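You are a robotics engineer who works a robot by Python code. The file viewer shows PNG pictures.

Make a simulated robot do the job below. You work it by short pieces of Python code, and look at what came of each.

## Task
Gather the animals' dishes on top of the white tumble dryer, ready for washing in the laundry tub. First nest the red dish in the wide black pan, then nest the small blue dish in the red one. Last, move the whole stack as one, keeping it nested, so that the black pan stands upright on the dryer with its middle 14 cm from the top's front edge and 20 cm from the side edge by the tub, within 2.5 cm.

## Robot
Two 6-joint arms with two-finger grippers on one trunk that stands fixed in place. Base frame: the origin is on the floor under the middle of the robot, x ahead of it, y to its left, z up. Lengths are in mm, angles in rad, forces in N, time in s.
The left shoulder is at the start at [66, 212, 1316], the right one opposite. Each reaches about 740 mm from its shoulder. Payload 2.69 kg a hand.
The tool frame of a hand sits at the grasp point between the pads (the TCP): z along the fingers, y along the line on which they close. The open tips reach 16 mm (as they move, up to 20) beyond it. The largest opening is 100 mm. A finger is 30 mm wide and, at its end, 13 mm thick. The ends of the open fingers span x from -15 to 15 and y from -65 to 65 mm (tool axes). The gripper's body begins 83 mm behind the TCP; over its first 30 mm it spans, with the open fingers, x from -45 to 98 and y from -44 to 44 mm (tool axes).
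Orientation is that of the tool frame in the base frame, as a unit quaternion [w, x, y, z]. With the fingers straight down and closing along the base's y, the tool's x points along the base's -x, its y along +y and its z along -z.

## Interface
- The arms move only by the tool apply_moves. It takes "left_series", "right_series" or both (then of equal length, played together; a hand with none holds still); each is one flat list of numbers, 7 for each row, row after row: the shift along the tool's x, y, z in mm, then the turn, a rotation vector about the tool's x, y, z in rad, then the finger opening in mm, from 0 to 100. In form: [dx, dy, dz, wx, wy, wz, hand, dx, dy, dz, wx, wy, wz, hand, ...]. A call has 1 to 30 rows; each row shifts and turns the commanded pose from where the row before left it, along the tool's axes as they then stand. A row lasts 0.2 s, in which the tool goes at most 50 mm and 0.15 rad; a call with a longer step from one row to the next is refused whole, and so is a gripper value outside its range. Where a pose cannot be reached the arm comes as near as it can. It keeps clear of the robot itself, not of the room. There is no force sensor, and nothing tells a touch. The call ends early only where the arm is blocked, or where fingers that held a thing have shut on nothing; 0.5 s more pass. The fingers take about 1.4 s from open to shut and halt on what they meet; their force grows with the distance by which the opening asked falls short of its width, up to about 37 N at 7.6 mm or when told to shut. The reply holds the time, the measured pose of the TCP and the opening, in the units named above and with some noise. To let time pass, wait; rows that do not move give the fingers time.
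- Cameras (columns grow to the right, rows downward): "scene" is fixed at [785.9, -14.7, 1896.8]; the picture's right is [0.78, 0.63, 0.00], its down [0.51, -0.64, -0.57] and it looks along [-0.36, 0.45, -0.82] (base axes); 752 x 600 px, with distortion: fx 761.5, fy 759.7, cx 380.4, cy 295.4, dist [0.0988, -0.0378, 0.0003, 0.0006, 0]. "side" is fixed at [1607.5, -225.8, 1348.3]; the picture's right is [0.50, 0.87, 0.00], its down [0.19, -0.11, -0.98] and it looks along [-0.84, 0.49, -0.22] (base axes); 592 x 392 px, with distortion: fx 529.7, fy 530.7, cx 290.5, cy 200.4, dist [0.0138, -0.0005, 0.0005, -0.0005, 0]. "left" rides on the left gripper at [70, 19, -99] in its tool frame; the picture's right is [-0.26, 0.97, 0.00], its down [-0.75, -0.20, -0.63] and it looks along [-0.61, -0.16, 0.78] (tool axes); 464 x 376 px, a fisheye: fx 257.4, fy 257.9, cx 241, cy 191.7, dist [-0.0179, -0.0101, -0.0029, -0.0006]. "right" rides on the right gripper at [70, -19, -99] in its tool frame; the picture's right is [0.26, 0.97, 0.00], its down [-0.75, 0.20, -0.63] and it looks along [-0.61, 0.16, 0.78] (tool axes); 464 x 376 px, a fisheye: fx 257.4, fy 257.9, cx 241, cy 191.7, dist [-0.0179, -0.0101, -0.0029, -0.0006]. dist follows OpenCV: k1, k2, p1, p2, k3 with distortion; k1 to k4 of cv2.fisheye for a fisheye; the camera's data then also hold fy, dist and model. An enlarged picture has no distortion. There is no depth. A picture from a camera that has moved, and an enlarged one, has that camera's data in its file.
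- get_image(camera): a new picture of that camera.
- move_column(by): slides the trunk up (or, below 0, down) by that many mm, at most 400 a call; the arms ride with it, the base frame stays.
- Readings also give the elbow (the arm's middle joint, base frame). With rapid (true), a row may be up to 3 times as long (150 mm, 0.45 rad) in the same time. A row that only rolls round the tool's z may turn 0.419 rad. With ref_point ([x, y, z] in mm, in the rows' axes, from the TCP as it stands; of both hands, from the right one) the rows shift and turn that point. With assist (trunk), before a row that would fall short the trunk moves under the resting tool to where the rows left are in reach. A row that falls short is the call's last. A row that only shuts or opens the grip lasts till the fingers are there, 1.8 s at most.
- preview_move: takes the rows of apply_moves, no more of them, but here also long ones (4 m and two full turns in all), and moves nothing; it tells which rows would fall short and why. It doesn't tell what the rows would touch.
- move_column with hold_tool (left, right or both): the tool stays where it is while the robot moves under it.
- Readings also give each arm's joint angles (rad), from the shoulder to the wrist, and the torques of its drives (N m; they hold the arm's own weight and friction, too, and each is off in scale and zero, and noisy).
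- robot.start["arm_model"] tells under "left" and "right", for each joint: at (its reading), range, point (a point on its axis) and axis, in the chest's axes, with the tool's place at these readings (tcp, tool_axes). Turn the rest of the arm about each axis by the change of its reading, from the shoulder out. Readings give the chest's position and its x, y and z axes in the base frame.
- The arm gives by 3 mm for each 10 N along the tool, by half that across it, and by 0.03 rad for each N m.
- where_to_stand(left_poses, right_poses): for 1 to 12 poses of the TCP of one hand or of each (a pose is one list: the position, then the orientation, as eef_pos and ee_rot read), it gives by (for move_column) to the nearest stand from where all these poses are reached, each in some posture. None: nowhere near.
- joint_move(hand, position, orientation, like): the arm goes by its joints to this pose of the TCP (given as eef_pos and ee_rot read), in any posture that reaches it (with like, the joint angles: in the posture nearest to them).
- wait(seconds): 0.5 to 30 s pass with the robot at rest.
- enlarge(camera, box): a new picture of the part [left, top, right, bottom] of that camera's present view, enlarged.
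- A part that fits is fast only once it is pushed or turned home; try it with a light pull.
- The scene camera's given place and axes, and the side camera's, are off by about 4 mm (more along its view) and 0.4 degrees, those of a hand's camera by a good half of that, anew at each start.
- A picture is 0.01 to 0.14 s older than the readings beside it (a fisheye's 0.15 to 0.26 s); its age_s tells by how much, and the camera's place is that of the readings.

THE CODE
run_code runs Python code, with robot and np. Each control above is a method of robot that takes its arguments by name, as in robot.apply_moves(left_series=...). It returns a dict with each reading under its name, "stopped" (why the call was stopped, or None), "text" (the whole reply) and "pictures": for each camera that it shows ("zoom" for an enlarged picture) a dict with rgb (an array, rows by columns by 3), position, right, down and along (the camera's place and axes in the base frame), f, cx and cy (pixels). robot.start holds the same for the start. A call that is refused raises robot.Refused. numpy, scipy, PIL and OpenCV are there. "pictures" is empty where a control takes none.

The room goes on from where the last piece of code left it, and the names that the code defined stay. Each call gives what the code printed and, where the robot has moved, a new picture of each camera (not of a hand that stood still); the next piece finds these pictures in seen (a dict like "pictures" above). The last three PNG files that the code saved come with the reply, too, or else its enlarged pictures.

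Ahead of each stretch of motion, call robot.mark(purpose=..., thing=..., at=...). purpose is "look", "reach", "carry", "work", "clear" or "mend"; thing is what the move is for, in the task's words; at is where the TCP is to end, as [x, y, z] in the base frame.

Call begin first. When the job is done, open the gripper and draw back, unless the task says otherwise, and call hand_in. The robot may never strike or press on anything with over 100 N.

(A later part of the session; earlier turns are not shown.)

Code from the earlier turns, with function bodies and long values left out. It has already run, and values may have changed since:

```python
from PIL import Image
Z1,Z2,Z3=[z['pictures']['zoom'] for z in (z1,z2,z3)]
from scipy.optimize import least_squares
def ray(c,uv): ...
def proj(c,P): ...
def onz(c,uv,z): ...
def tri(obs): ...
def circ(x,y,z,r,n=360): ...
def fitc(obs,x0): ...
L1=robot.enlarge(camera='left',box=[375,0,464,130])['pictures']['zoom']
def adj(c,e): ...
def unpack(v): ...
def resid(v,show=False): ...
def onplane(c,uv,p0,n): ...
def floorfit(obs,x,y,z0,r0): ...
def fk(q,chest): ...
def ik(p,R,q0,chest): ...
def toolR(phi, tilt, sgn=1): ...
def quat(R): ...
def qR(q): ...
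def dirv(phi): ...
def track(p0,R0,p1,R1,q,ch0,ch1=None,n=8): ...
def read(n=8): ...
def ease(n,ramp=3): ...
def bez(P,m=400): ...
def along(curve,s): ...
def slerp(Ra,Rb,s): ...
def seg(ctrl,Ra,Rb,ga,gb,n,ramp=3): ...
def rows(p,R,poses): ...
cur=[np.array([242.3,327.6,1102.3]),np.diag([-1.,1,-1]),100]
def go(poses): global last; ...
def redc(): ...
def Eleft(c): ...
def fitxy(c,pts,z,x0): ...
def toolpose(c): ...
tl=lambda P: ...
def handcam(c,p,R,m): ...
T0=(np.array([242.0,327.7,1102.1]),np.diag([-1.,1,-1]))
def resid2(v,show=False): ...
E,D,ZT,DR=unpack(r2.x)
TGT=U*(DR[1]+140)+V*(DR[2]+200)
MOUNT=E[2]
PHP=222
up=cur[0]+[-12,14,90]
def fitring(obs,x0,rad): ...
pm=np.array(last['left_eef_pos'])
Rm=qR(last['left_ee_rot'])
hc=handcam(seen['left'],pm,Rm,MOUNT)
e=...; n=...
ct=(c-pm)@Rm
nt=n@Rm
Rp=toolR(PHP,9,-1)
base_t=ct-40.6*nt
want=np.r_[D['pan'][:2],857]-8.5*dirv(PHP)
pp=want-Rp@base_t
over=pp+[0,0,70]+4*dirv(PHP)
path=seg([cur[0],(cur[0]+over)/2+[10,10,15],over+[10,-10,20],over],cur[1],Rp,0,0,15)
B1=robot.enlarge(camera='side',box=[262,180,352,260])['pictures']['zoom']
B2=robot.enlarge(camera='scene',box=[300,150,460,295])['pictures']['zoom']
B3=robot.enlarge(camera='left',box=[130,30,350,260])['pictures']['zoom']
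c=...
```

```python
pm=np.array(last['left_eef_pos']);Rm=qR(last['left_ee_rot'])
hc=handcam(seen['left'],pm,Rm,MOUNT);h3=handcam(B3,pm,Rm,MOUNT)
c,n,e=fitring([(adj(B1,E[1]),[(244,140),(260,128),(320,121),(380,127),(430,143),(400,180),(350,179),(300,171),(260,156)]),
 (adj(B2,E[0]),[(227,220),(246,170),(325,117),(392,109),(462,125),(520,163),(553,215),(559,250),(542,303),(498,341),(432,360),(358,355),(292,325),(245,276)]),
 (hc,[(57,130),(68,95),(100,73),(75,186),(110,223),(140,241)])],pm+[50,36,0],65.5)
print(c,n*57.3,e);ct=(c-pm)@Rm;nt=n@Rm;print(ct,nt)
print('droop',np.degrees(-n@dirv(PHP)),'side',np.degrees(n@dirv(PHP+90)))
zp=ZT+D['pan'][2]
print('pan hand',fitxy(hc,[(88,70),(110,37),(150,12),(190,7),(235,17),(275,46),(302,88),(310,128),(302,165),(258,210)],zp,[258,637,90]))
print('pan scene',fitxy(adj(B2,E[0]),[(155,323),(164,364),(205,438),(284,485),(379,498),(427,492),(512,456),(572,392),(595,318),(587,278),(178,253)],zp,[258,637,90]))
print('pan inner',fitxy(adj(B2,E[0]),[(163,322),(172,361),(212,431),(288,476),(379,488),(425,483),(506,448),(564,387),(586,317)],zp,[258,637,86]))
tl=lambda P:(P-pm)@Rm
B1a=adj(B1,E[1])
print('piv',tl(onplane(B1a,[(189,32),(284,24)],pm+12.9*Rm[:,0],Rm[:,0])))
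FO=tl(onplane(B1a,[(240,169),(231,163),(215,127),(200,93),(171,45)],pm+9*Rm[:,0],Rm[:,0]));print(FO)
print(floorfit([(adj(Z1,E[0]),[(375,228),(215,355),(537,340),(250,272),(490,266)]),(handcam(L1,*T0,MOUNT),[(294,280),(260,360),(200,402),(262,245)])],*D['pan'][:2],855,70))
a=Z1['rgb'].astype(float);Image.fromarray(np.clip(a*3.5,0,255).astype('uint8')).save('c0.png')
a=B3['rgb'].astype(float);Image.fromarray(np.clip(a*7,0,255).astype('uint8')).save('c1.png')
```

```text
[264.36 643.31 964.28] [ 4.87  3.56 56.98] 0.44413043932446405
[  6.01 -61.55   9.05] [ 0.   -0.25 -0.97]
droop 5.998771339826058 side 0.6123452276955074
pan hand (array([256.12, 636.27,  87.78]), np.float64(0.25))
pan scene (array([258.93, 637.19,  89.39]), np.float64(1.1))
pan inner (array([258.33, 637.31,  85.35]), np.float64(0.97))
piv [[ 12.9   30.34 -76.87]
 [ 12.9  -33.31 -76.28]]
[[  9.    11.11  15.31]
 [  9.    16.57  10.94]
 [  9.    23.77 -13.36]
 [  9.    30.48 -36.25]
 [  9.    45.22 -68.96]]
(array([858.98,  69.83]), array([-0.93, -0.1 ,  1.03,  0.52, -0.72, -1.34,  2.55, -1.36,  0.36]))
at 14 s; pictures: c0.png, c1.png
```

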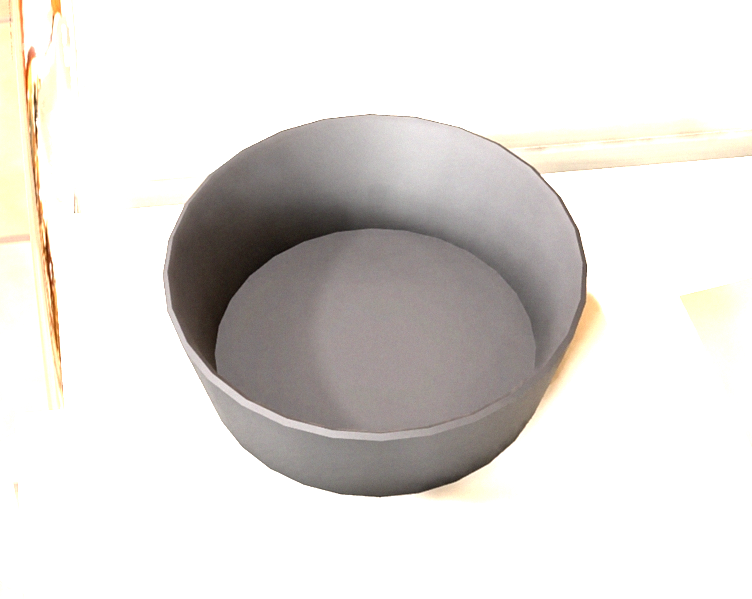

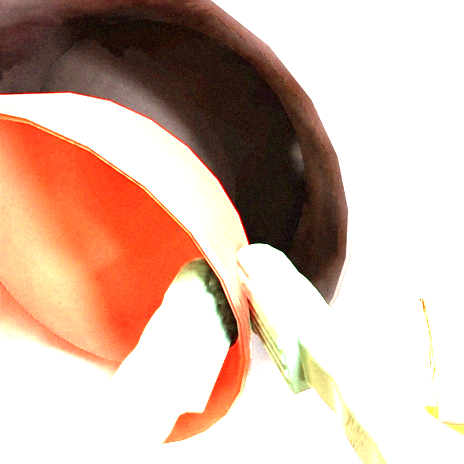

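```python
PAN=np.array([258.0,637.1])
Rp=toolR(PHP,6.5,-1)
xt=Rp[:,0]
cen=np.r_[PAN,0]-9.7*dirv(PHP)+1.5*xt
pp=cen+62.3*dirv(PHP)-6*xt;pp[2]=893.5
pp-=np.array([0.2,0.5,0]);print(pp,cur[0])
robot.mark(purpose='carry',thing='red dish',at=[float(x) for x in pp])
mid=pp+[0,0,14]
path=seg([cur[0],pp+[0,0,40],pp],cur[1],Rp,0,0,10,ramp=4)
_=go(path)
B1=robot.enlarge(camera='side',box=[262,190,352,260])['pictures']['zoom']
B2=robot.enlarge(camera='scene',box=[300,170,450,295])['pictures']['zoom']
for i,c in enumerate((B1,B2)): Image.fromarray(c['rgb']).save(f'b{i}.png')
```

```text
[215.7  604.75 893.5 ] [213.8  605.49 963.97]
time_s: 15.8
left_eef_pos: [216.1, 607.6, 893.7]
left_ee_rot: [-0.053, 0.912, -0.405, 0.022]
left_finger_gap: 2.9
left_joint angles: [-0.368, 1.185, 0.0, 1.011, -1.693, 0.967, -1.545]
left_joint torques: [1.77, 12.77, -0.4, 1.13, 0.68, -0.15, 0.04]
left_elbow: [22.4, 477.5, 1210.8]
right_eef_pos: [526.9, 27.0, 1310.8]
right_ee_rot: [-0.001, -0.001, 1.0, 0.0]
right_finger_gap: 99.8
right_joint angles: [1.939, 0.07, 0.0, 0.171, -2.726, 2.0, -2.73]
right_joint torques: [14.19, 6.98, -0.11, 4.27, 0.69, 0.05, 0.0]
right_elbow: [339.5, -103.7, 1441.3]
left joints allow a turn about the tool's z of: [1.396, -4.538]
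trunk travel left (down, up): [-873.0, 67.0]
chest position: [0.7, -0.4, 1316.5]
chest axes: [[1.0, 0.0, 0.0001], [0.0, 1.0, -0.0001], [-0.0001, 0.0001, 1.0]]
stopped None err [0.4  2.85 0.2 ] [3.02 0.84 2.08]
at 16 s; pictures: scene, left, side, b0.png, b1.png
```

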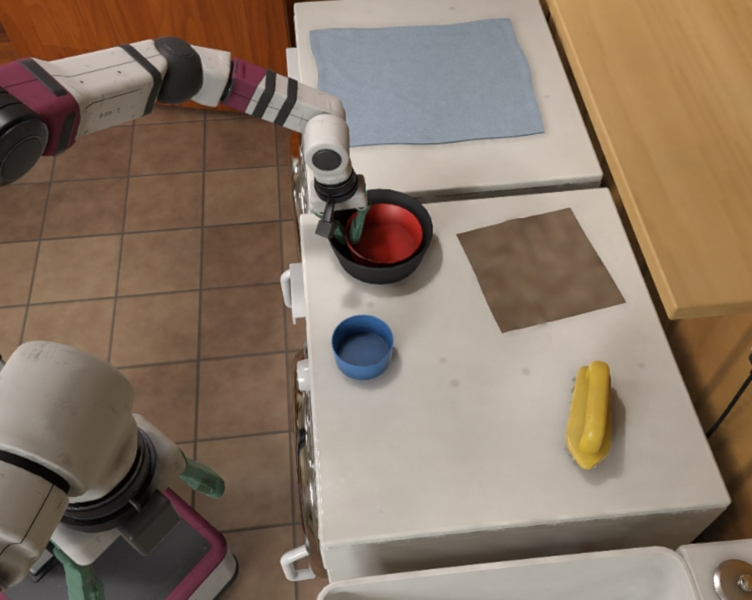

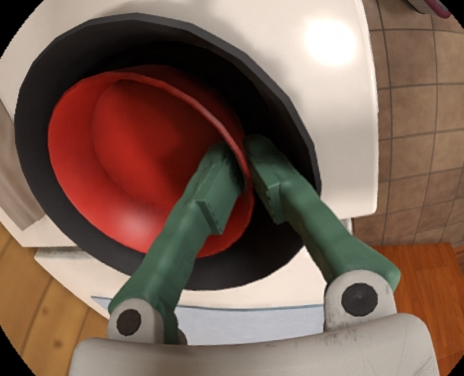

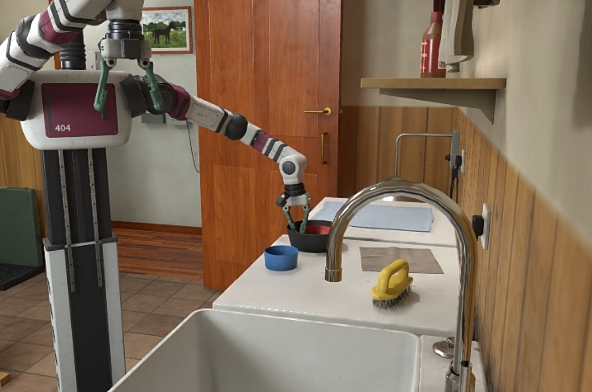

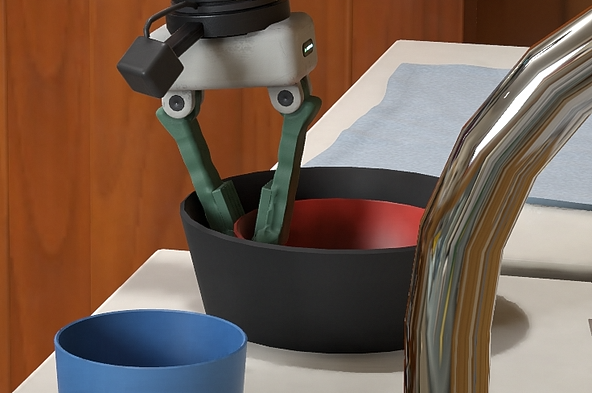

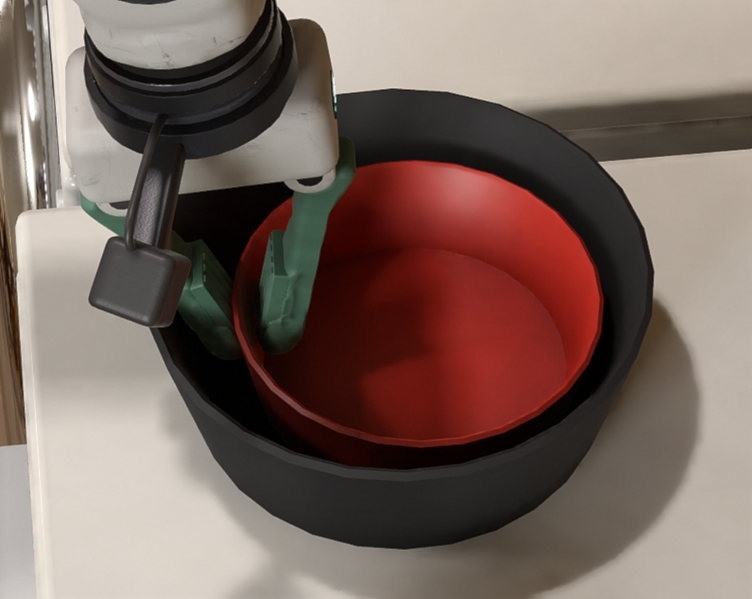

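```python
pm=np.array(last['left_eef_pos']);Rm=qR(last['left_ee_rot'])
hc=handcam(seen['left'],pm,Rm,MOUNT)
c,n,e=fitring([(adj(B1,E[1]),[(233,226),(250,211),(300,200),(340,198),(400,203)]),
 (adj(B2,E[0]),[(232,300),(252,233),(375,164),(417,160),(495,174),(560,215),(598,272),(604,303),(590,366),(540,418),(462,443),(420,446),(340,428),(273,381),(240,337)]),
 (hc,[(48,135),(60,100),(95,77),(70,195),(110,235),(140,250)])],pm+[50,36,0],65.5)
print(c,n*57.3,e)
print('pan hand',fitxy(hc,[(14,120),(30,66),(80,25),(135,13),(190,24),(245,54),(288,97),(314,146),(321,190),(260,279),(200,290),(100,260),(45,210)],zp,[258,637,90]))
print('pan scene',fitxy(adj(B2,E[0]),[(394,89),(504,104),(595,158),(646,234),(653,280),(626,365),(553,436),(455,476),(397,481),(289,464),(200,413),(168,372)],zp,[258,637,90]))
```

```text
[263.86 643.05 897.53] [ 2.61  1.91 57.21] 0.682470573726853
pan hand (array([259.15, 635.41,  86.23]), np.float64(0.48))
pan scene (array([257.81, 637.36,  90.2 ]), np.float64(0.63))
at 16 s; pictures: none, as the robot has not moved
```

```python
p1=cur[0]+[0,0,-4.2]
robot.mark(purpose='carry',thing='red dish',at=[float(x) for x in p1])
_=go([(cur[0]+[0,0,-2.4],cur[1],0),(p1,cur[1],0)])
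robot.mark(purpose='clear',thing='red dish',at=[float(x) for x in p1+[0,0,50]])
_=go([(p1,cur[1],13)])
B1=robot.enlarge(camera='side',box=[262,190,352,260])['pictures']['zoom']
B2=robot.enlarge(camera='scene',box=[300,170,450,295])['pictures']['zoom']
for i,c in enumerate((B1,B2)): Image.fromarray(c['rgb']).save(f'b{i}.png')
```

```text
time_s: 16.5
left_eef_pos: [216.6, 605.1, 891.6]
left_ee_rot: [-0.053, 0.912, -0.405, 0.021]
left_finger_gap: 2.9
left_joint angles: [-0.358, 1.176, 0.0, 0.997, -1.702, 0.97, -1.552]
left_joint torques: [0.63, 10.27, -0.17, 1.22, 0.57, 0.28, -0.01]
left_elbow: [26.1, 479.5, 1208.9]
right_eef_pos: [525.6, 26.3, 1311.9]
right_ee_rot: [-0.001, -0.001, 1.0, 0.0]
right_finger_gap: 99.8
right_joint angles: [1.939, 0.07, 0.0, 0.171, -2.728, 2.0, -2.73]
right_joint torques: [14.19, 6.61, -0.04, 3.69, 0.69, 0.08, -0.05]
right_elbow: [339.5, -103.7, 1441.3]
left joints allow a turn about the tool's z of: [1.396, -4.538]
trunk travel left (down, up): [-873.0, 67.0]
chest position: [-0.5, -1.0, 1315.6]
chest axes: [[1.0, 0.0, 0.0], [0.0, 1.0, 0.0003], [0.0, -0.0003, 1.0]]
stopped None err [0.9  0.35 2.3 ] [3.84 2.66 2.18]
time_s: 17.3
left_eef_pos: [218.1, 607.1, 890.4]
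left_ee_rot: [-0.051, 0.912, -0.406, 0.02]
left_finger_gap: 12.4
left_joint angles: [-0.351, 1.175, 0.0, 0.991, -1.705, 0.976, -1.555]
left_joint torques: [0.72, 10.08, -0.22, 0.71, 0.54, 0.64, 0.03]
left_elbow: [28.7, 475.8, 1206.6]
right_eef_pos: [526.0, 27.9, 1312.2]
right_ee_rot: [-0.002, -0.001, 1.0, 0.0]
right_finger_gap: 99.8
right_joint angles: [1.939, 0.07, 0.0, 0.171, -2.728, 2.0, -2.73]
right_joint torques: [14.18, 6.69, -0.03, 3.42, 0.71, -0.02, -0.08]
right_elbow: [338.8, -104.8, 1440.9]
left joints allow a turn about the tool's z of: [1.396, -4.538]
trunk travel left (down, up): [-873.0, 67.0]
chest position: [1.6, 0.9, 1316.6]
chest axes: [[1.0, -0.0004, -0.0009], [0.0004, 1.0, -0.0004], [0.0009, 0.0004, 1.0]]
stopped None err [2.4  2.35 1.1 ] [1.05 6.21 0.37]
at 17 s; pictures: scene, left, side, b0.png, b1.png
```

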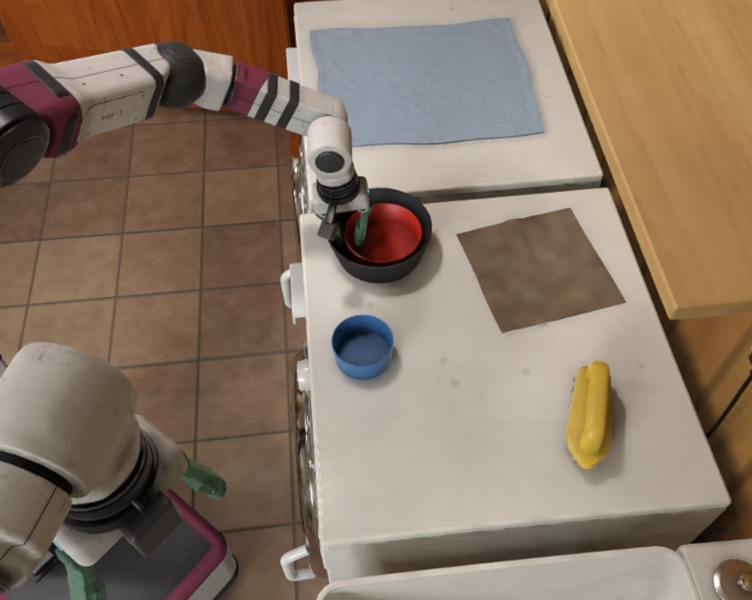

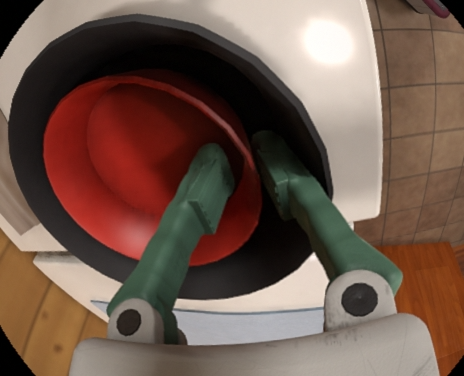

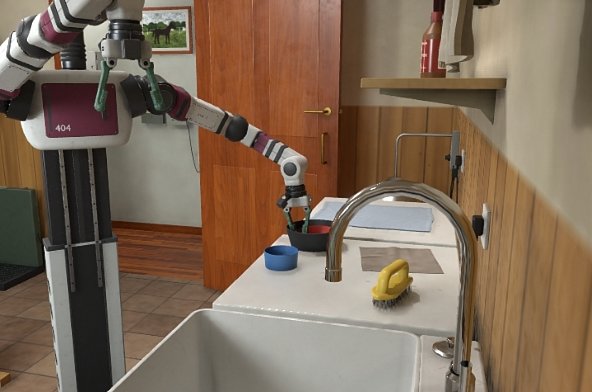

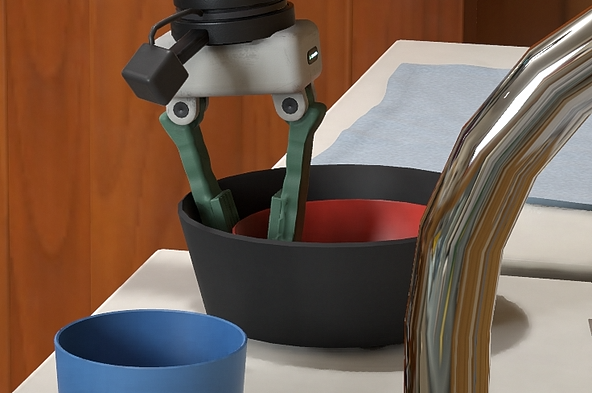

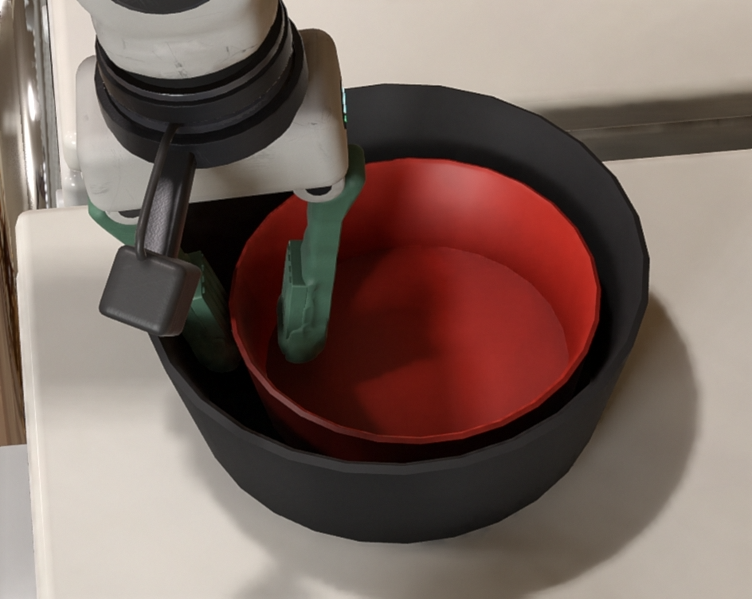

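```python
PHB=220
Rb=toolR(PHB,3.5,-1)
pb=np.r_[D['blue'][:2],ZT+45-10]+46.3*dirv(PHB)-8*Rb[:,2]
preb=pb-38*Rb[:,2]
outd=np.array([0,0,1.])+0.2*dirv(PHP)
a=cur[0].copy()
path=[(a+outd*k,cur[1],13) for k in (4,13,26,42)]
b=path[-1][0]
curve=bez([b,b+outd*45,preb+[-25,35,65],preb+[0,0,40],preb])
w=np.array([20,26,30,32,32,32,30,26,20,13,6.]);s=np.cumsum(w)/w.sum();P=along(curve,s)
path2=[(P[i],slerp(cur[1],Rb,s[i]),13+17*min(1,s[i]*1.5)) for i in range(len(s))]
for p,_,g in path+path2: print(p,round(g))
print(robot.preview_move(left_series=rows(cur[0],cur[1],path+path2+[(pb,Rb,30)]))['text'])
robot.mark(purpose='clear',thing='red dish',at=[float(x) for x in b])
_=go(path)
robot.mark(purpose='reach',thing='small blue dish',at=[float(x) for x in pb])
_=go(path2)
B1=robot.enlarge(camera='side',box=[250,205,350,280])['pictures']['zoom']
B2=robot.enlarge(camera='scene',box=[300,170,450,295])['pictures']['zoom']
B3=robot.enlarge(camera='left',box=[90,50,320,250])['pictures']['zoom']
for i,c in enumerate((B1,B2,B3)): Image.fromarray(c['rgb']).save(f'b{i}.png')
```

```text
[215.1  604.21 893.3 ] 13
[213.77 603.01 902.3 ] 13
[211.84 601.27 915.3 ] 13
[209.46 599.13 931.3 ] 13
[212.49 590.38 947.22] 15
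[223.79 572.46 959.62] 17
[239.24 550.27 968.38] 20
[256.72 526.14 974.03] 23
[274.68 501.84 976.65] 26
[292.82 477.56 976.08] 29
[309.66 455.13 971.54] 30
[323.24 437.01 962.06] 30
[330.98 426.59 948.51] 30
[333.15 423.62 936.82] 30
[333.36 423.33 931.15] 30
every row is in reach
time_s: 18.6
left_eef_pos: [209.8, 599.6, 932.1]
left_ee_rot: [-0.054, 0.912, -0.405, 0.021]
left_finger_gap: 12.7
left_joint angles: [-0.522, 1.332, 0.0, 1.178, -1.567, 0.929, -1.442]
left_joint torques: [1.96, 11.41, -0.26, -0.02, 0.79, 0.02, -0.08]
left_elbow: [12.1, 489.4, 1256.1]
right_eef_pos: [526.7, 27.9, 1311.6]
right_ee_rot: [-0.001, -0.001, 1.0, 0.0]
right_finger_gap: 99.8
right_joint angles: [1.939, 0.07, 0.0, 0.171, -2.728, 2.0, -2.73]
right_joint torques: [13.86, 7.28, -0.27, 3.97, 0.7, 0.11, -0.08]
right_elbow: [340.4, -102.1, 1444.0]
left joints allow a turn about the tool's z of: [1.571, -4.363]
trunk travel left (down, up): [-873.0, 67.0]
chest position: [0.1, 0.7, 1315.2]
chest axes: [[1.0, 0.0004, -0.0001], [-0.0004, 1.0, -0.0001], [0.0001, 0.0001, 1.0]]
stopped None err [0.34 0.47 0.8 ] [5.66 1.85 2.23]
time_s: 21.2
left_eef_pos: [332.1, 422.8, 929.6]
left_ee_rot: [-0.03, 0.906, -0.422, 0.013]
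left_finger_gap: 28.9
left_joint angles: [-0.038, 0.984, 0.0, 1.611, -2.201, 1.506, -0.85]
left_joint torques: [5.02, 9.45, -0.38, 2.83, 0.81, -0.12, -0.03]
left_elbow: [88.1, 452.7, 1157.6]
right_eef_pos: [526.5, 28.2, 1311.7]
right_ee_rot: [-0.001, -0.001, 1.0, 0.0]
right_finger_gap: 99.8
right_joint angles: [1.941, 0.07, 0.0, 0.171, -2.726, 2.0, -2.73]
right_joint torques: [14.11, 7.07, -0.17, 4.08, 0.69, 0.06, 0.02]
right_elbow: [340.4, -102.1, 1444.0]
left joints allow a turn about the tool's z of: [2.094, -3.84]
trunk travel left (down, up): [-873.0, 67.0]
chest position: [-0.0, 0.9, 1315.2]
chest axes: [[1.0, 0.0, 0.0], [0.0, 1.0, -0.0002], [0.0, 0.0002, 1.0]]
stopped None err [-1.26 -0.53 -1.55] [ 4.11 -2.15  0.91]
at 21 s; pictures: scene, left, side, b0.png, b1.png, b2.png
```

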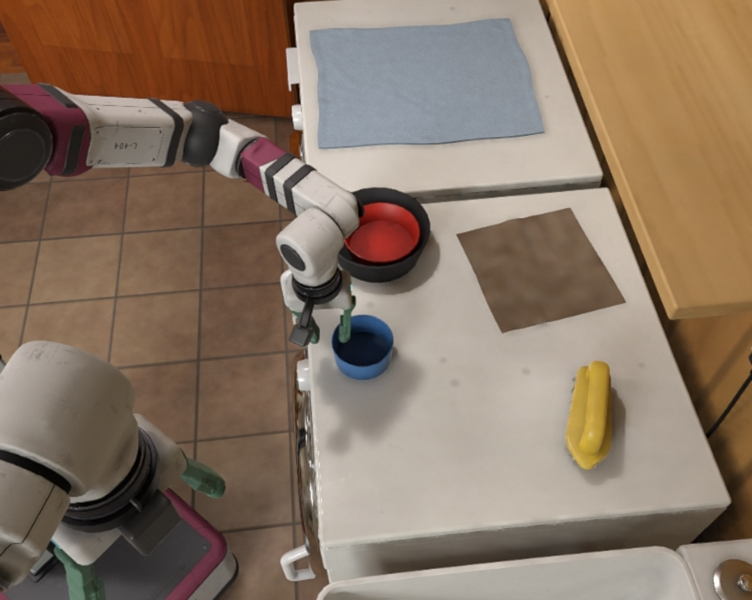

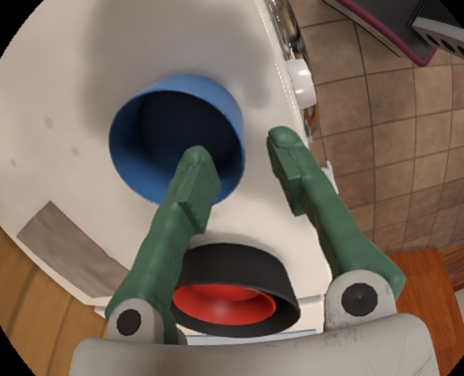

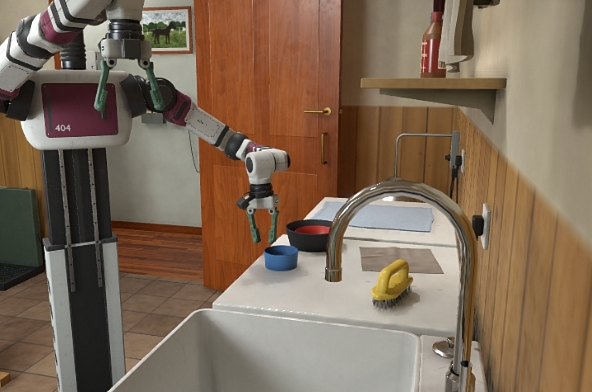

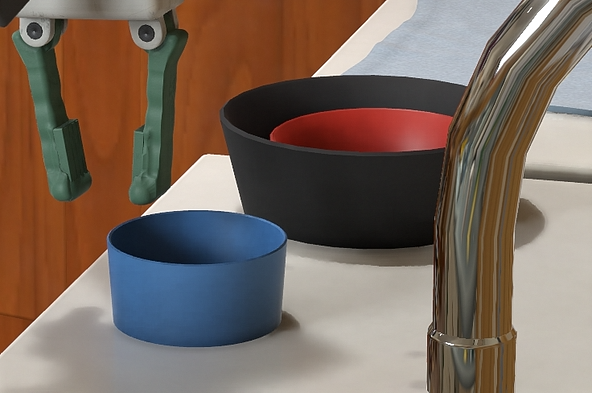

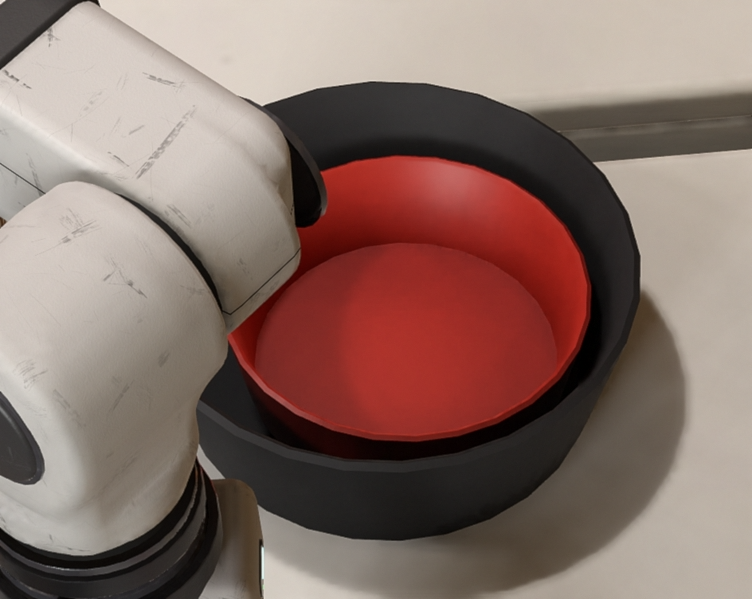

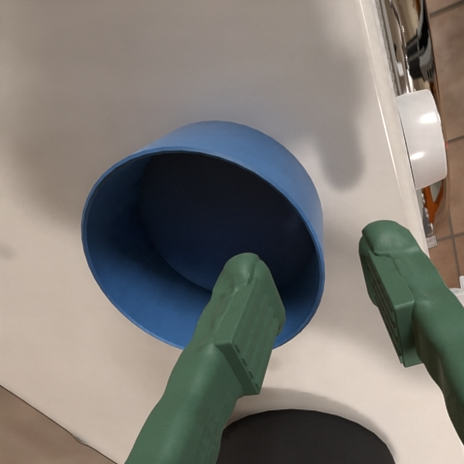

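```python
pm=np.array(last['left_eef_pos']);Rm=qR(last['left_ee_rot'])
h3=handcam(B3,pm,Rm,MOUNT);hc=handcam(seen['left'],pm,Rm,MOUNT)
print('blue',fitxy(h3,[(81,228),(95,183),(135,153),(175,146),(230,158),(285,193),(318,243),(325,275),(310,318),(280,345),(175,347),(125,314),(92,270)],ZT+45,[371,455,47]))
print('pan',fitxy(adj(B2,E[0]),[(372,81),(431,85),(537,119),(610,186),(640,262),(631,322),(575,406),(485,459),(429,471),(370,473),(263,450),(220,426)],zp,[258,637,90]))
print('pan side',fitxy(adj(B1,E[1]),[(219,112),(240,93),(290,80),(360,75),(430,79),(250,138),(300,150),(360,156),(430,154)],zp,[258,637,90]))
print(fitring([(adj(B1,E[1]),[(270,136),(290,120),(330,110),(370,108),(430,112)]),
 (adj(B2,E[0]),[(360,161),(402,155),(478,168),(546,205),(585,262),(592,295),(579,358),(532,410),(456,438),(413,441),(330,425),(264,385),(230,342)]),
 (hc,[(276,306),(260,320),(230,325),(195,318)])],[260,642,896],65.5))
print(floorfit([(adj(B2,E[0]),[(400,242),(255,352),(556,345),(300,273),(510,275)])],259,641,860,55))
```

```text
blue (array([370.08, 453.28,  46.72]), np.float64(0.37))
pan (array([252.77, 637.1 ,  90.06]), np.float64(0.45))
pan side (array([254.57, 638.65,  91.55]), np.float64(0.33))
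(array([258.33, 642.98, 895.63]), array([0.02, 0.  , 1.  ]), np.float64(0.9750144225229332))
(array([863.69,  54.84]), array([-0.23, -0.36,  0.29,  0.53, -0.22]))
at 21 s; pictures: none, as the robot has not moved
```

```python
PAN=np.array([252.8,637.1]);RED=np.array([258.3,642.8])
pb=np.r_[370.7,454.4,ZT+45-9.5]+46.3*dirv(PHB)-8*Rb[:,2]+[0.5,0.2,1.0]
robot.mark(purpose='reach',thing='small blue dish',at=[float(x) for x in pb])
_=go(seg([cur[0],pb],Rb,Rb,30,30,5)+[(pb,Rb,0)])
gb=(np.array(last['left_eef_pos']),qR(last['left_ee_rot']))
B1=robot.enlarge(camera='side',box=[240,210,330,280])['pictures']['zoom']
B3=robot.enlarge(camera='left',box=[60,50,320,270])['pictures']['zoom']
for i,c in enumerate((B1,B3)): Image.fromarray(c['rgb']).save(f'b{i}.png')
```

```text
time_s: 23.5
left_eef_pos: [335.8, 424.1, 894.7]
left_ee_rot: [-0.03, 0.906, -0.422, 0.014]
left_finger_gap: 2.9
left_joint angles: [-0.03, 0.894, 0.0, 1.503, -2.283, 1.445, -0.932]
left_joint torques: [5.3, 9.46, -0.38, 3.09, 0.79, -0.03, 0.0]
left_elbow: [90.0, 437.2, 1134.3]
right_eef_pos: [526.8, 28.1, 1311.6]
right_ee_rot: [-0.001, -0.001, 1.0, 0.0]
right_finger_gap: 99.8
right_joint angles: [1.939, 0.07, 0.0, 0.171, -2.726, 2.0, -2.73]
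right_joint torques: [14.14, 7.43, 0.14, 3.75, 0.69, 0.01, 0.0]
right_elbow: [340.4, -102.1, 1444.0]
left joints allow a turn about the tool's z of: [1.92, -3.84]
trunk travel left (down, up): [-873.0, 67.0]
chest position: [0.2, 0.9, 1315.2]
chest axes: [[1.0, 0.0, -0.0002], [0.0, 1.0, -0.0002], [0.0002, 0.0002, 1.0]]
stopped None err [ 0.44 -0.43 -0.02] [ 3.27 -3.96  0.86]
at 24 s; pictures: scene, left, side, b0.png, b1.png
```

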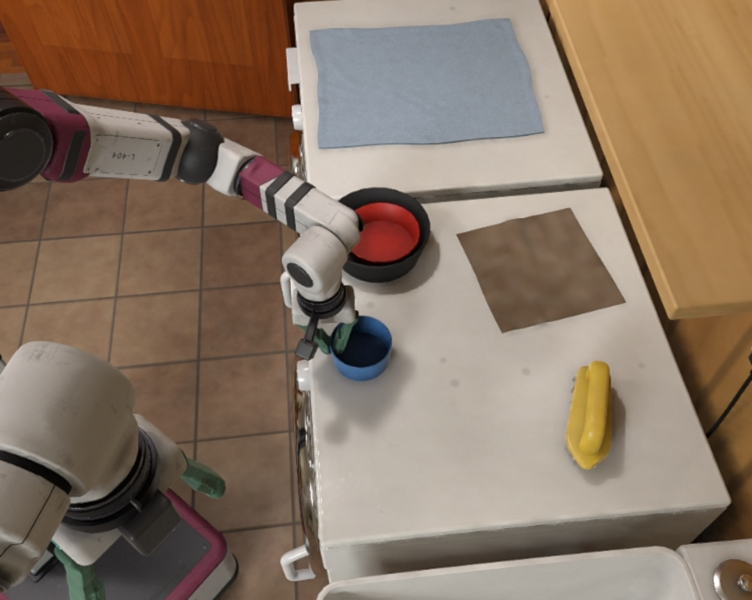

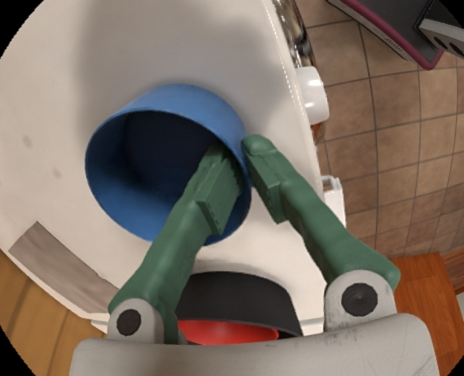

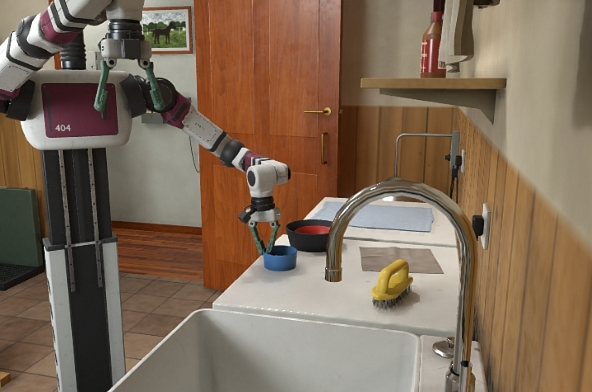

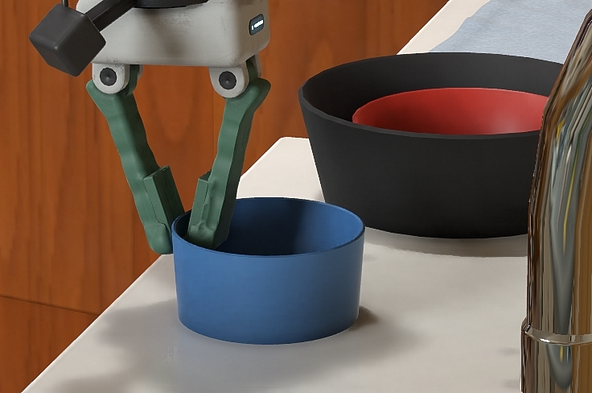

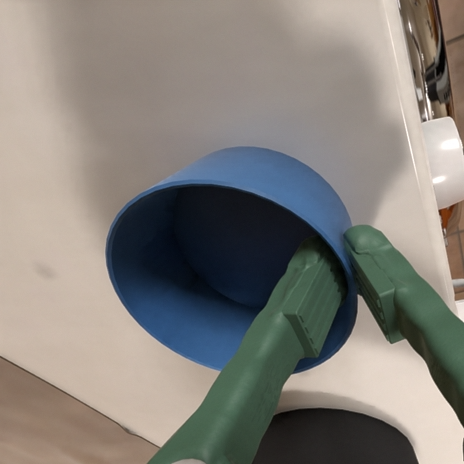

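```python
Rq=toolR(223,4,-1)
pq=np.r_[RED,905]+(46-7.5)*dirv(223)
over=pq+[0,0,55]
a=cur[0].copy()
path=seg([a,a+[0,0,90],a+[0,0,125],over+[20,-30,50],over+[0,0,35],over],cur[1],Rq,0,0,16)
for p,_,g in path: print(p,np.linalg.norm(p[:2]+[35,30]-PAN).round())
robot.mark(purpose='carry',thing='small blue dish',at=[float(x) for x in pq])
_=go(path)
B1=robot.enlarge(camera='side',box=[262,185,352,255])['pictures']['zoom']
B2=robot.enlarge(camera='scene',box=[300,165,450,290])['pictures']['zoom']
B3=robot.enlarge(camera='left',box=[60,20,330,260])['pictures']['zoom']
for i,c in enumerate((B1,B2,B3)): Image.fromarray(c['rgb']).save(f'b{i}.png')
```

```text
[335.36 424.53 900.09] 217.0
[335.29 424.65 913.15] 217.0
[334.65 425.87 933.83] 216.0
[332.06 430.77 956.12] 210.0
[326.11 441.98 975.17] 197.0
[317.23 458.64 988.2 ] 179.0
[307.01 477.74 995.94] 157.0
[ 296.29  497.67 1000.15] 135.0
[ 285.36  517.87 1001.94] 112.0
[ 274.35  538.1  1001.81] 89.0
[263.31 558.23 999.89] 67.0
[252.3  578.07 995.94] 45.0
[241.55 597.15 988.91] 26.0
[233.09 611.73 977.14] 16.0
[230.36 616.21 965.36] 16.0
[230.14 616.54 960.  ] 16.0
time_s: 27.2
left_eef_pos: [231.4, 615.4, 961.1]
left_ee_rot: [-0.032, 0.916, -0.4, 0.015]
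left_finger_gap: 2.9
left_joint angles: [-0.398, 1.367, 0.0, 1.059, -1.534, 1.082, -1.501]
left_joint torques: [2.82, 12.74, -0.43, 0.05, 0.65, -0.09, -0.07]
left_elbow: [34.3, 493.6, 1258.2]
right_eef_pos: [526.8, 28.0, 1311.6]
right_ee_rot: [-0.001, -0.001, 1.0, 0.0]
right_finger_gap: 99.8
right_joint angles: [1.939, 0.07, 0.0, 0.173, -2.728, 2.0, -2.73]
right_joint torques: [13.58, 6.95, 0.07, 3.47, 0.65, 0.05, -0.02]
right_elbow: [340.4, -102.1, 1444.0]
left joints allow a turn about the tool's z of: [1.396, -4.363]
trunk travel left (down, up): [-873.0, 67.0]
chest position: [0.2, 0.9, 1315.2]
chest axes: [[1.0, 0.0, -0.0002], [0.0, 1.0, -0.0002], [0.0002, 0.0002, 1.0]]
stopped None err [ 1.26 -1.14  1.1 ] [-0.8  -1.9  -3.21]
at 27 s; pictures: scene, left, side, b0.png, b1.png, b2.png
```

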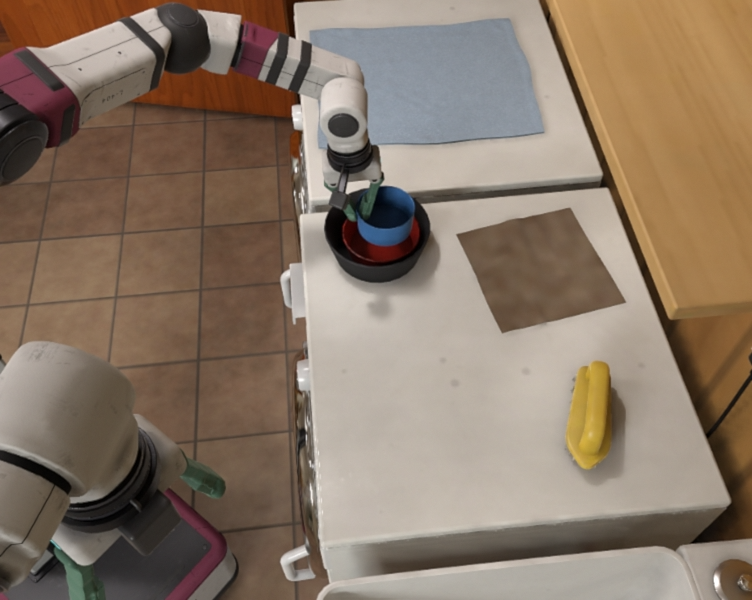

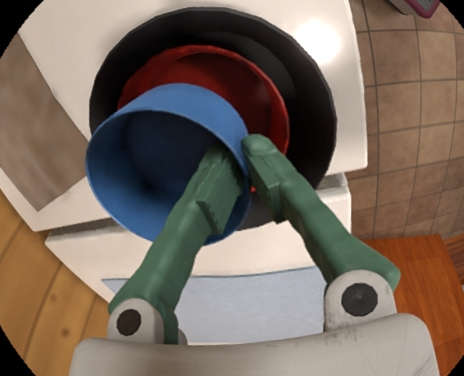

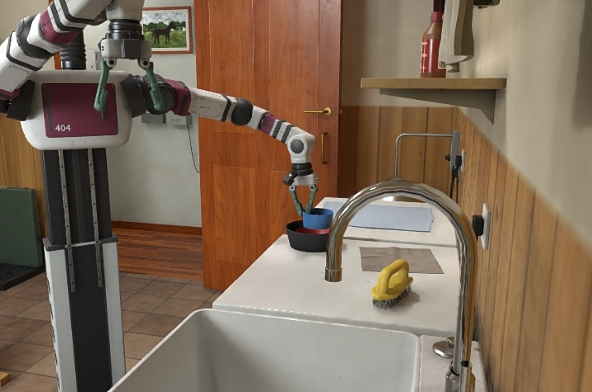

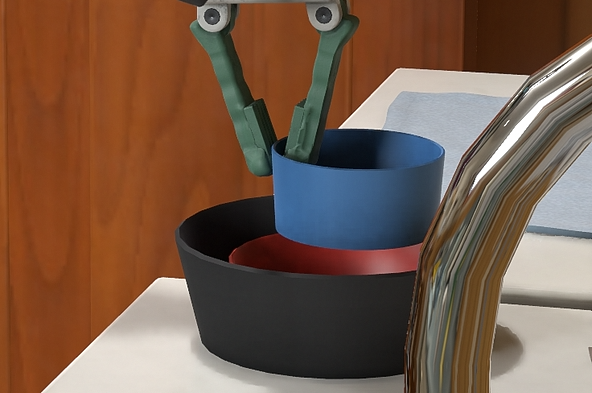

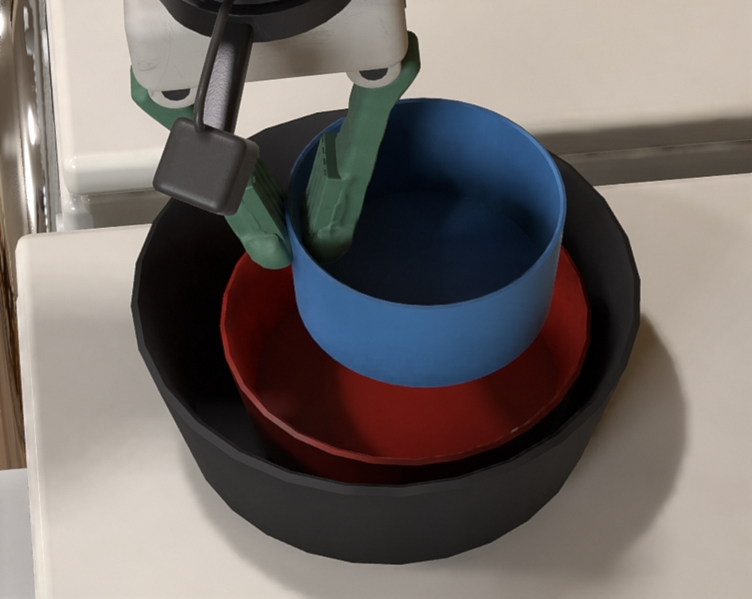

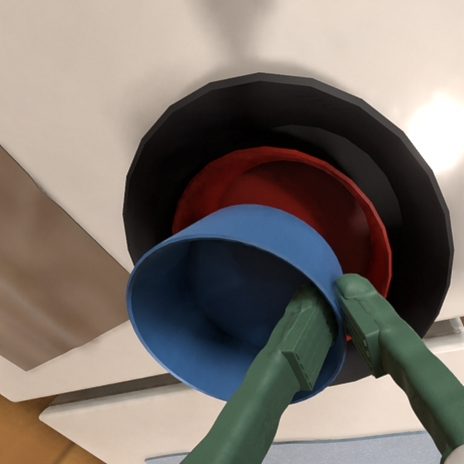

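```python
pm=np.array(last['left_eef_pos']);Rm=qR(last['left_ee_rot'])
h3=handcam(B3,pm,Rm,MOUNT)
ob=[(adj(B1,E[1]),[(271,148),(300,133),(360,128),(420,136),(445,152),(420,166),(360,171),(300,164)]),
 (adj(B2,E[0]),[(285,200),(305,147),(425,97),(500,114),(548,152),(566,205),(545,257),(490,295),(425,306),(360,294),(305,255)]),
 (h3,[(126,298),(140,259),(200,235),(260,247),(320,286),(347,345),(325,386),(200,393),(150,353)])]
cb,nb,e=fitring(ob,pm+[33,31,0],47.6);print(cb,nb*57.3,e,(cb-pm)@Rm,cb-45*nb)
print(fitring(ob[:2],pm+[33,31,0],47.6))
orr=[(adj(B1,E[1]),[(229,258),(245,243),(270,235)]),
 (adj(B2,E[0]),[(220,318),(240,258),(229,360),(262,410),(329,449),(412,465),(455,462),(531,434),(578,382),(591,320),(584,283)]),
 (h3,[(172,228),(190,181),(235,151),(265,146),(325,162),(372,204),(393,262),(388,292)])]
cr,nr,e=fitring(orr,[258,643,896],65.5);print(cr,nr*57.3,e)
print(fitring(orr[:2],[258,643,896],65.5))
op=[(adj(B2,E[0]),[(131,303),(150,232),(148,366),(214,443),(318,490),(372,497),(485,483),(575,430),(631,346),(640,285),(610,210)]),
 (adj(B1,E[1]),[(175,232),(200,211),(260,197),(210,259),(300,277),(380,278)]),
 (h3,[(122,214),(141,139),(210,82),(260,72),(310,78),(402,131),(435,178),(454,232),(449,290),(420,338)])]
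print(fitring(op,[253,637,911],90))
```

```text
[265.07 644.94 961.69] [ 0.37  0.04 57.3 ] 0.4997036074483301 [  1.21 -44.71   2.58] [264.78 644.91 916.69]
(array([264.3 , 645.35, 961.06]), array([0.01, 0.  , 1.  ]), np.float64(0.29576403730134354))
[259.33 641.54 896.91] [ 0.28  1.13 57.29] 0.5892252930096391
(array([258.69, 642.49, 895.63]), array([0.02, 0.02, 1.  ]), np.float64(0.5107788471233975))
(array([253.65, 637.69, 910.85]), array([-0.  ,  0.01,  1.  ]), np.float64(0.5911680803732801))
at 27 s; pictures: none, as the robot has not moved
```

```python
pq=cur[0]+[0.0,0.9,-55.6]
robot.mark(purpose='carry',thing='small blue dish',at=[float(x) for x in pq])
_=go(seg([cur[0],pq],cur[1],cur[1],0,0,8,ramp=4))
B1=robot.enlarge(camera='side',box=[262,190,352,260])['pictures']['zoom']
B2=robot.enlarge(camera='scene',box=[300,165,450,290])['pictures']['zoom']
for i,c in enumerate((B1,B2)): Image.fromarray(c['rgb']).save(f'b{i}.png')
```

```text
time_s: 29.0
left_eef_pos: [231.2, 617.3, 903.9]
left_ee_rot: [-0.032, 0.916, -0.4, 0.016]
left_finger_gap: 2.9
left_joint angles: [-0.244, 1.187, 0.0, 0.88, -1.705, 1.08, -1.606]
left_joint torques: [2.38, 13.98, -0.23, 1.3, 0.73, -0.15, 0.03]
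left_elbow: [47.9, 479.9, 1209.6]
right_eef_pos: [526.7, 28.1, 1311.7]
right_ee_rot: [-0.001, -0.001, 1.0, 0.0]
right_finger_gap: 99.8
right_joint angles: [1.939, 0.07, 0.0, 0.171, -2.726, 2.0, -2.73]
right_joint torques: [14.61, 6.84, 0.08, 3.57, 0.65, 0.08, 0.0]
right_elbow: [340.4, -102.1, 1444.0]
left joints allow a turn about the tool's z of: [1.396, -4.538]
trunk travel left (down, up): [-873.0, 67.0]
chest position: [0.1, 0.8, 1315.3]
chest axes: [[1.0, 0.0, -0.0001], [0.0, 1.0, -0.0002], [0.0001, 0.0002, 1.0]]
stopped None err [ 1.06 -0.14 -0.5 ] [-1.6  -3.73 -3.27]
at 29 s; pictures: scene, left, side, b0.png, b1.png
```

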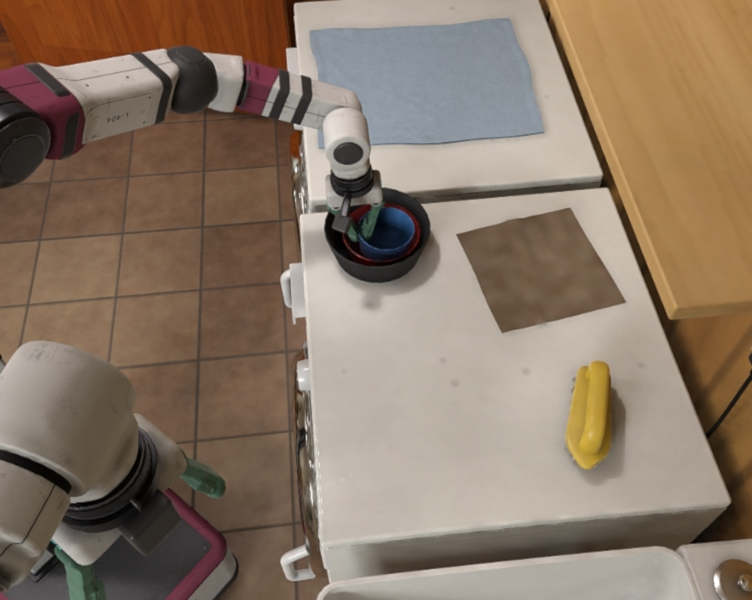

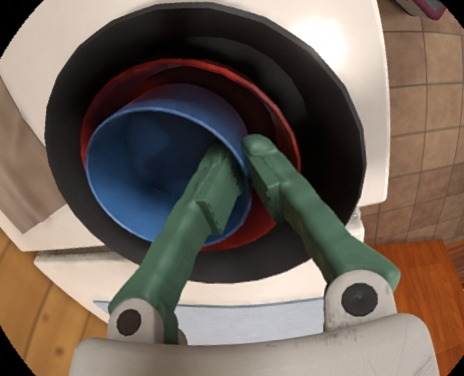

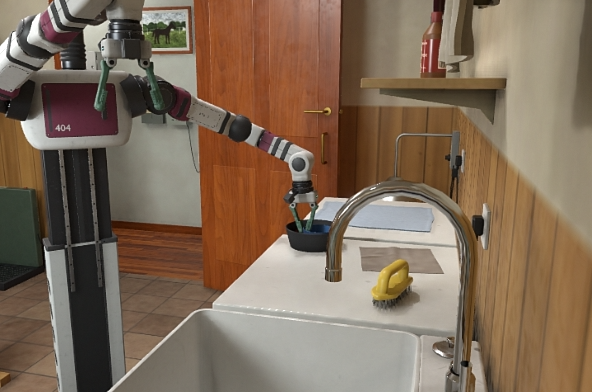

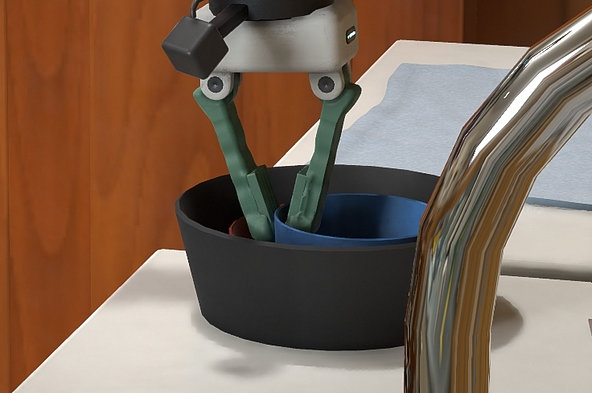

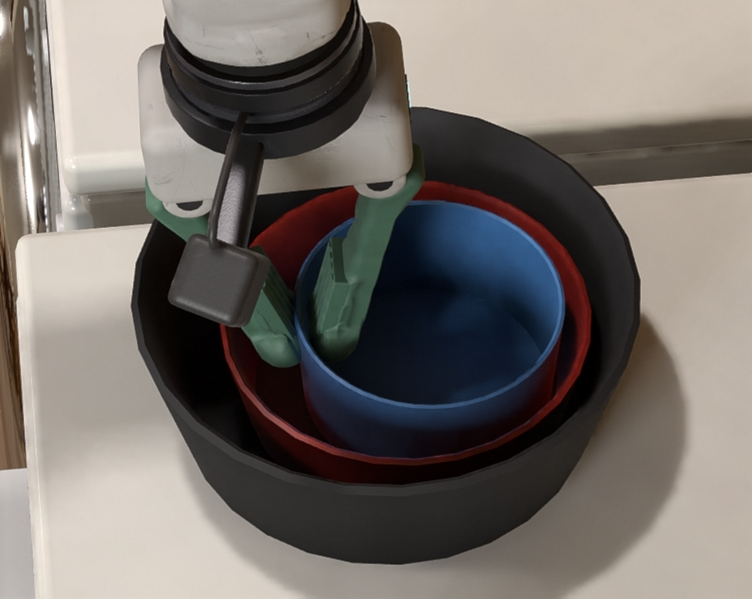

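```python
PAN=np.array([253.2,637.4])
P=onz(adj(B2,E[0]),[(131,303),(148,366),(214,443),(318,490),(372,497),(485,483),(575,430),(631,346),(640,285)],zp)[:,:2]-PAN
print(np.degrees(np.arctan2(P[:,1],P[:,0]))%360)
pm=np.array(last['left_eef_pos']);Rm=qR(last['left_ee_rot'])
H=robot.enlarge(camera='left',box=[200,0,400,230])['pictures']['zoom']
def pangrip(cen,phi,tilt,depth=27):
    R=toolR(phi,tilt,-1);fl=np.radians(14.4);w=np.cos(fl)*np.array([0,0,1.])+np.sin(fl)*dirv(phi)
    pin=np.r_[cen,zp]+87.2*dirv(phi)-depth*w
    return pin-8.5*R[:,2],R,w
for phi,phi2 in ((225,215),(225,205)):
    pk,Rk,w=pangrip(PAN,phi,30.5);pt,Rt,_=pangrip(TGT,phi2,30.5)
    q=np.array(last['left_joint angles']);ch=np.array(last['chest position']);pr,Rr=cur[0],cur[1]
    way=[(cur[0]+[0,0,35],cur[1],12),(pk+50*w,Rk,16),(pk,Rk,16),(pk+[0,0,45],Rk,0),((pk+pt)/2+[0,0,45],slerp(Rk,Rt,.5),0),(pt+[0,0,45],Rt,0),(pt,Rt,0),(pt+[-30,-30,100],Rt,16)]
    for p,R,_ in way:
        q,e=track(pr,Rr,p,R,q,ch);pr,Rr=p,R;print(p,q,round(e,1))
    print(robot.preview_move(left_series=rows(cur[0],cur[1],way))['text'])
Image.fromarray(H['rgb']).save('h.png')
```

```text
[221.52 240.52 267.58 294.18 305.99 330.71 355.43  23.    41.13]
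[230.14 617.44 939.4 ] [-0.34  1.3   0.    1.   -1.61  1.09 -1.53] 0.0
[184.45 568.65 940.73] [-0.93  1.54  0.    1.76 -2.57  0.43 -0.07] 0.0
[193.24 577.44 892.3 ] [-0.73  1.23  0.    1.52 -2.34  0.45 -0.65] 0.0
[193.24 577.44 937.3 ] [-0.88  1.49  0.    1.68 -2.42  0.41 -0.27] 0.0
[298.28 479.51 937.3 ] [-0.43  1.19  0.    1.9  -2.52  0.99 -0.47] 0.0
[403.32 381.58 937.3 ] [-0.02  0.74  0.    1.9  -2.77  1.43 -0.76] 0.0
[403.32 381.58 892.3 ] [-0.04  0.63  0.    1.77 -2.86  1.29 -0.83] 0.0
[373.32 351.58 992.3 ] [-0.02  0.82  0.    2.19 -2.7   1.68 -0.61] 0.0
every row is in reach
[230.14 617.44 939.4 ] [-0.34  1.3   0.    1.   -1.61  1.09 -1.53] 0.0
[184.45 568.65 940.73] [-0.93  1.54  0.    1.76 -2.57  0.43 -0.07] 0.0
[193.24 577.44 892.3 ] [-0.73  1.23  0.    1.52 -2.34  0.45 -0.65] 0.0
[193.24 577.44 937.3 ] [-0.88  1.49  0.    1.68 -2.42  0.41 -0.27] 0.0
[294.58 485.91 937.3 ] [-0.48  1.24  0.    1.87 -2.46  0.87 -0.57] 0.0
[395.93 394.38 937.3 ] [-0.09  0.85  0.    1.86 -2.61  1.25 -0.91] 0.0
[395.93 394.38 892.3 ] [-0.1   0.73  0.    1.73 -2.69  1.14 -1.  ] 0.0
[365.93 364.38 992.3 ] [-0.11  0.98  0.    2.16 -2.54  1.45 -0.7 ] 0.0
every row is in reach
at 29 s; pictures: scene, side, h.png
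```

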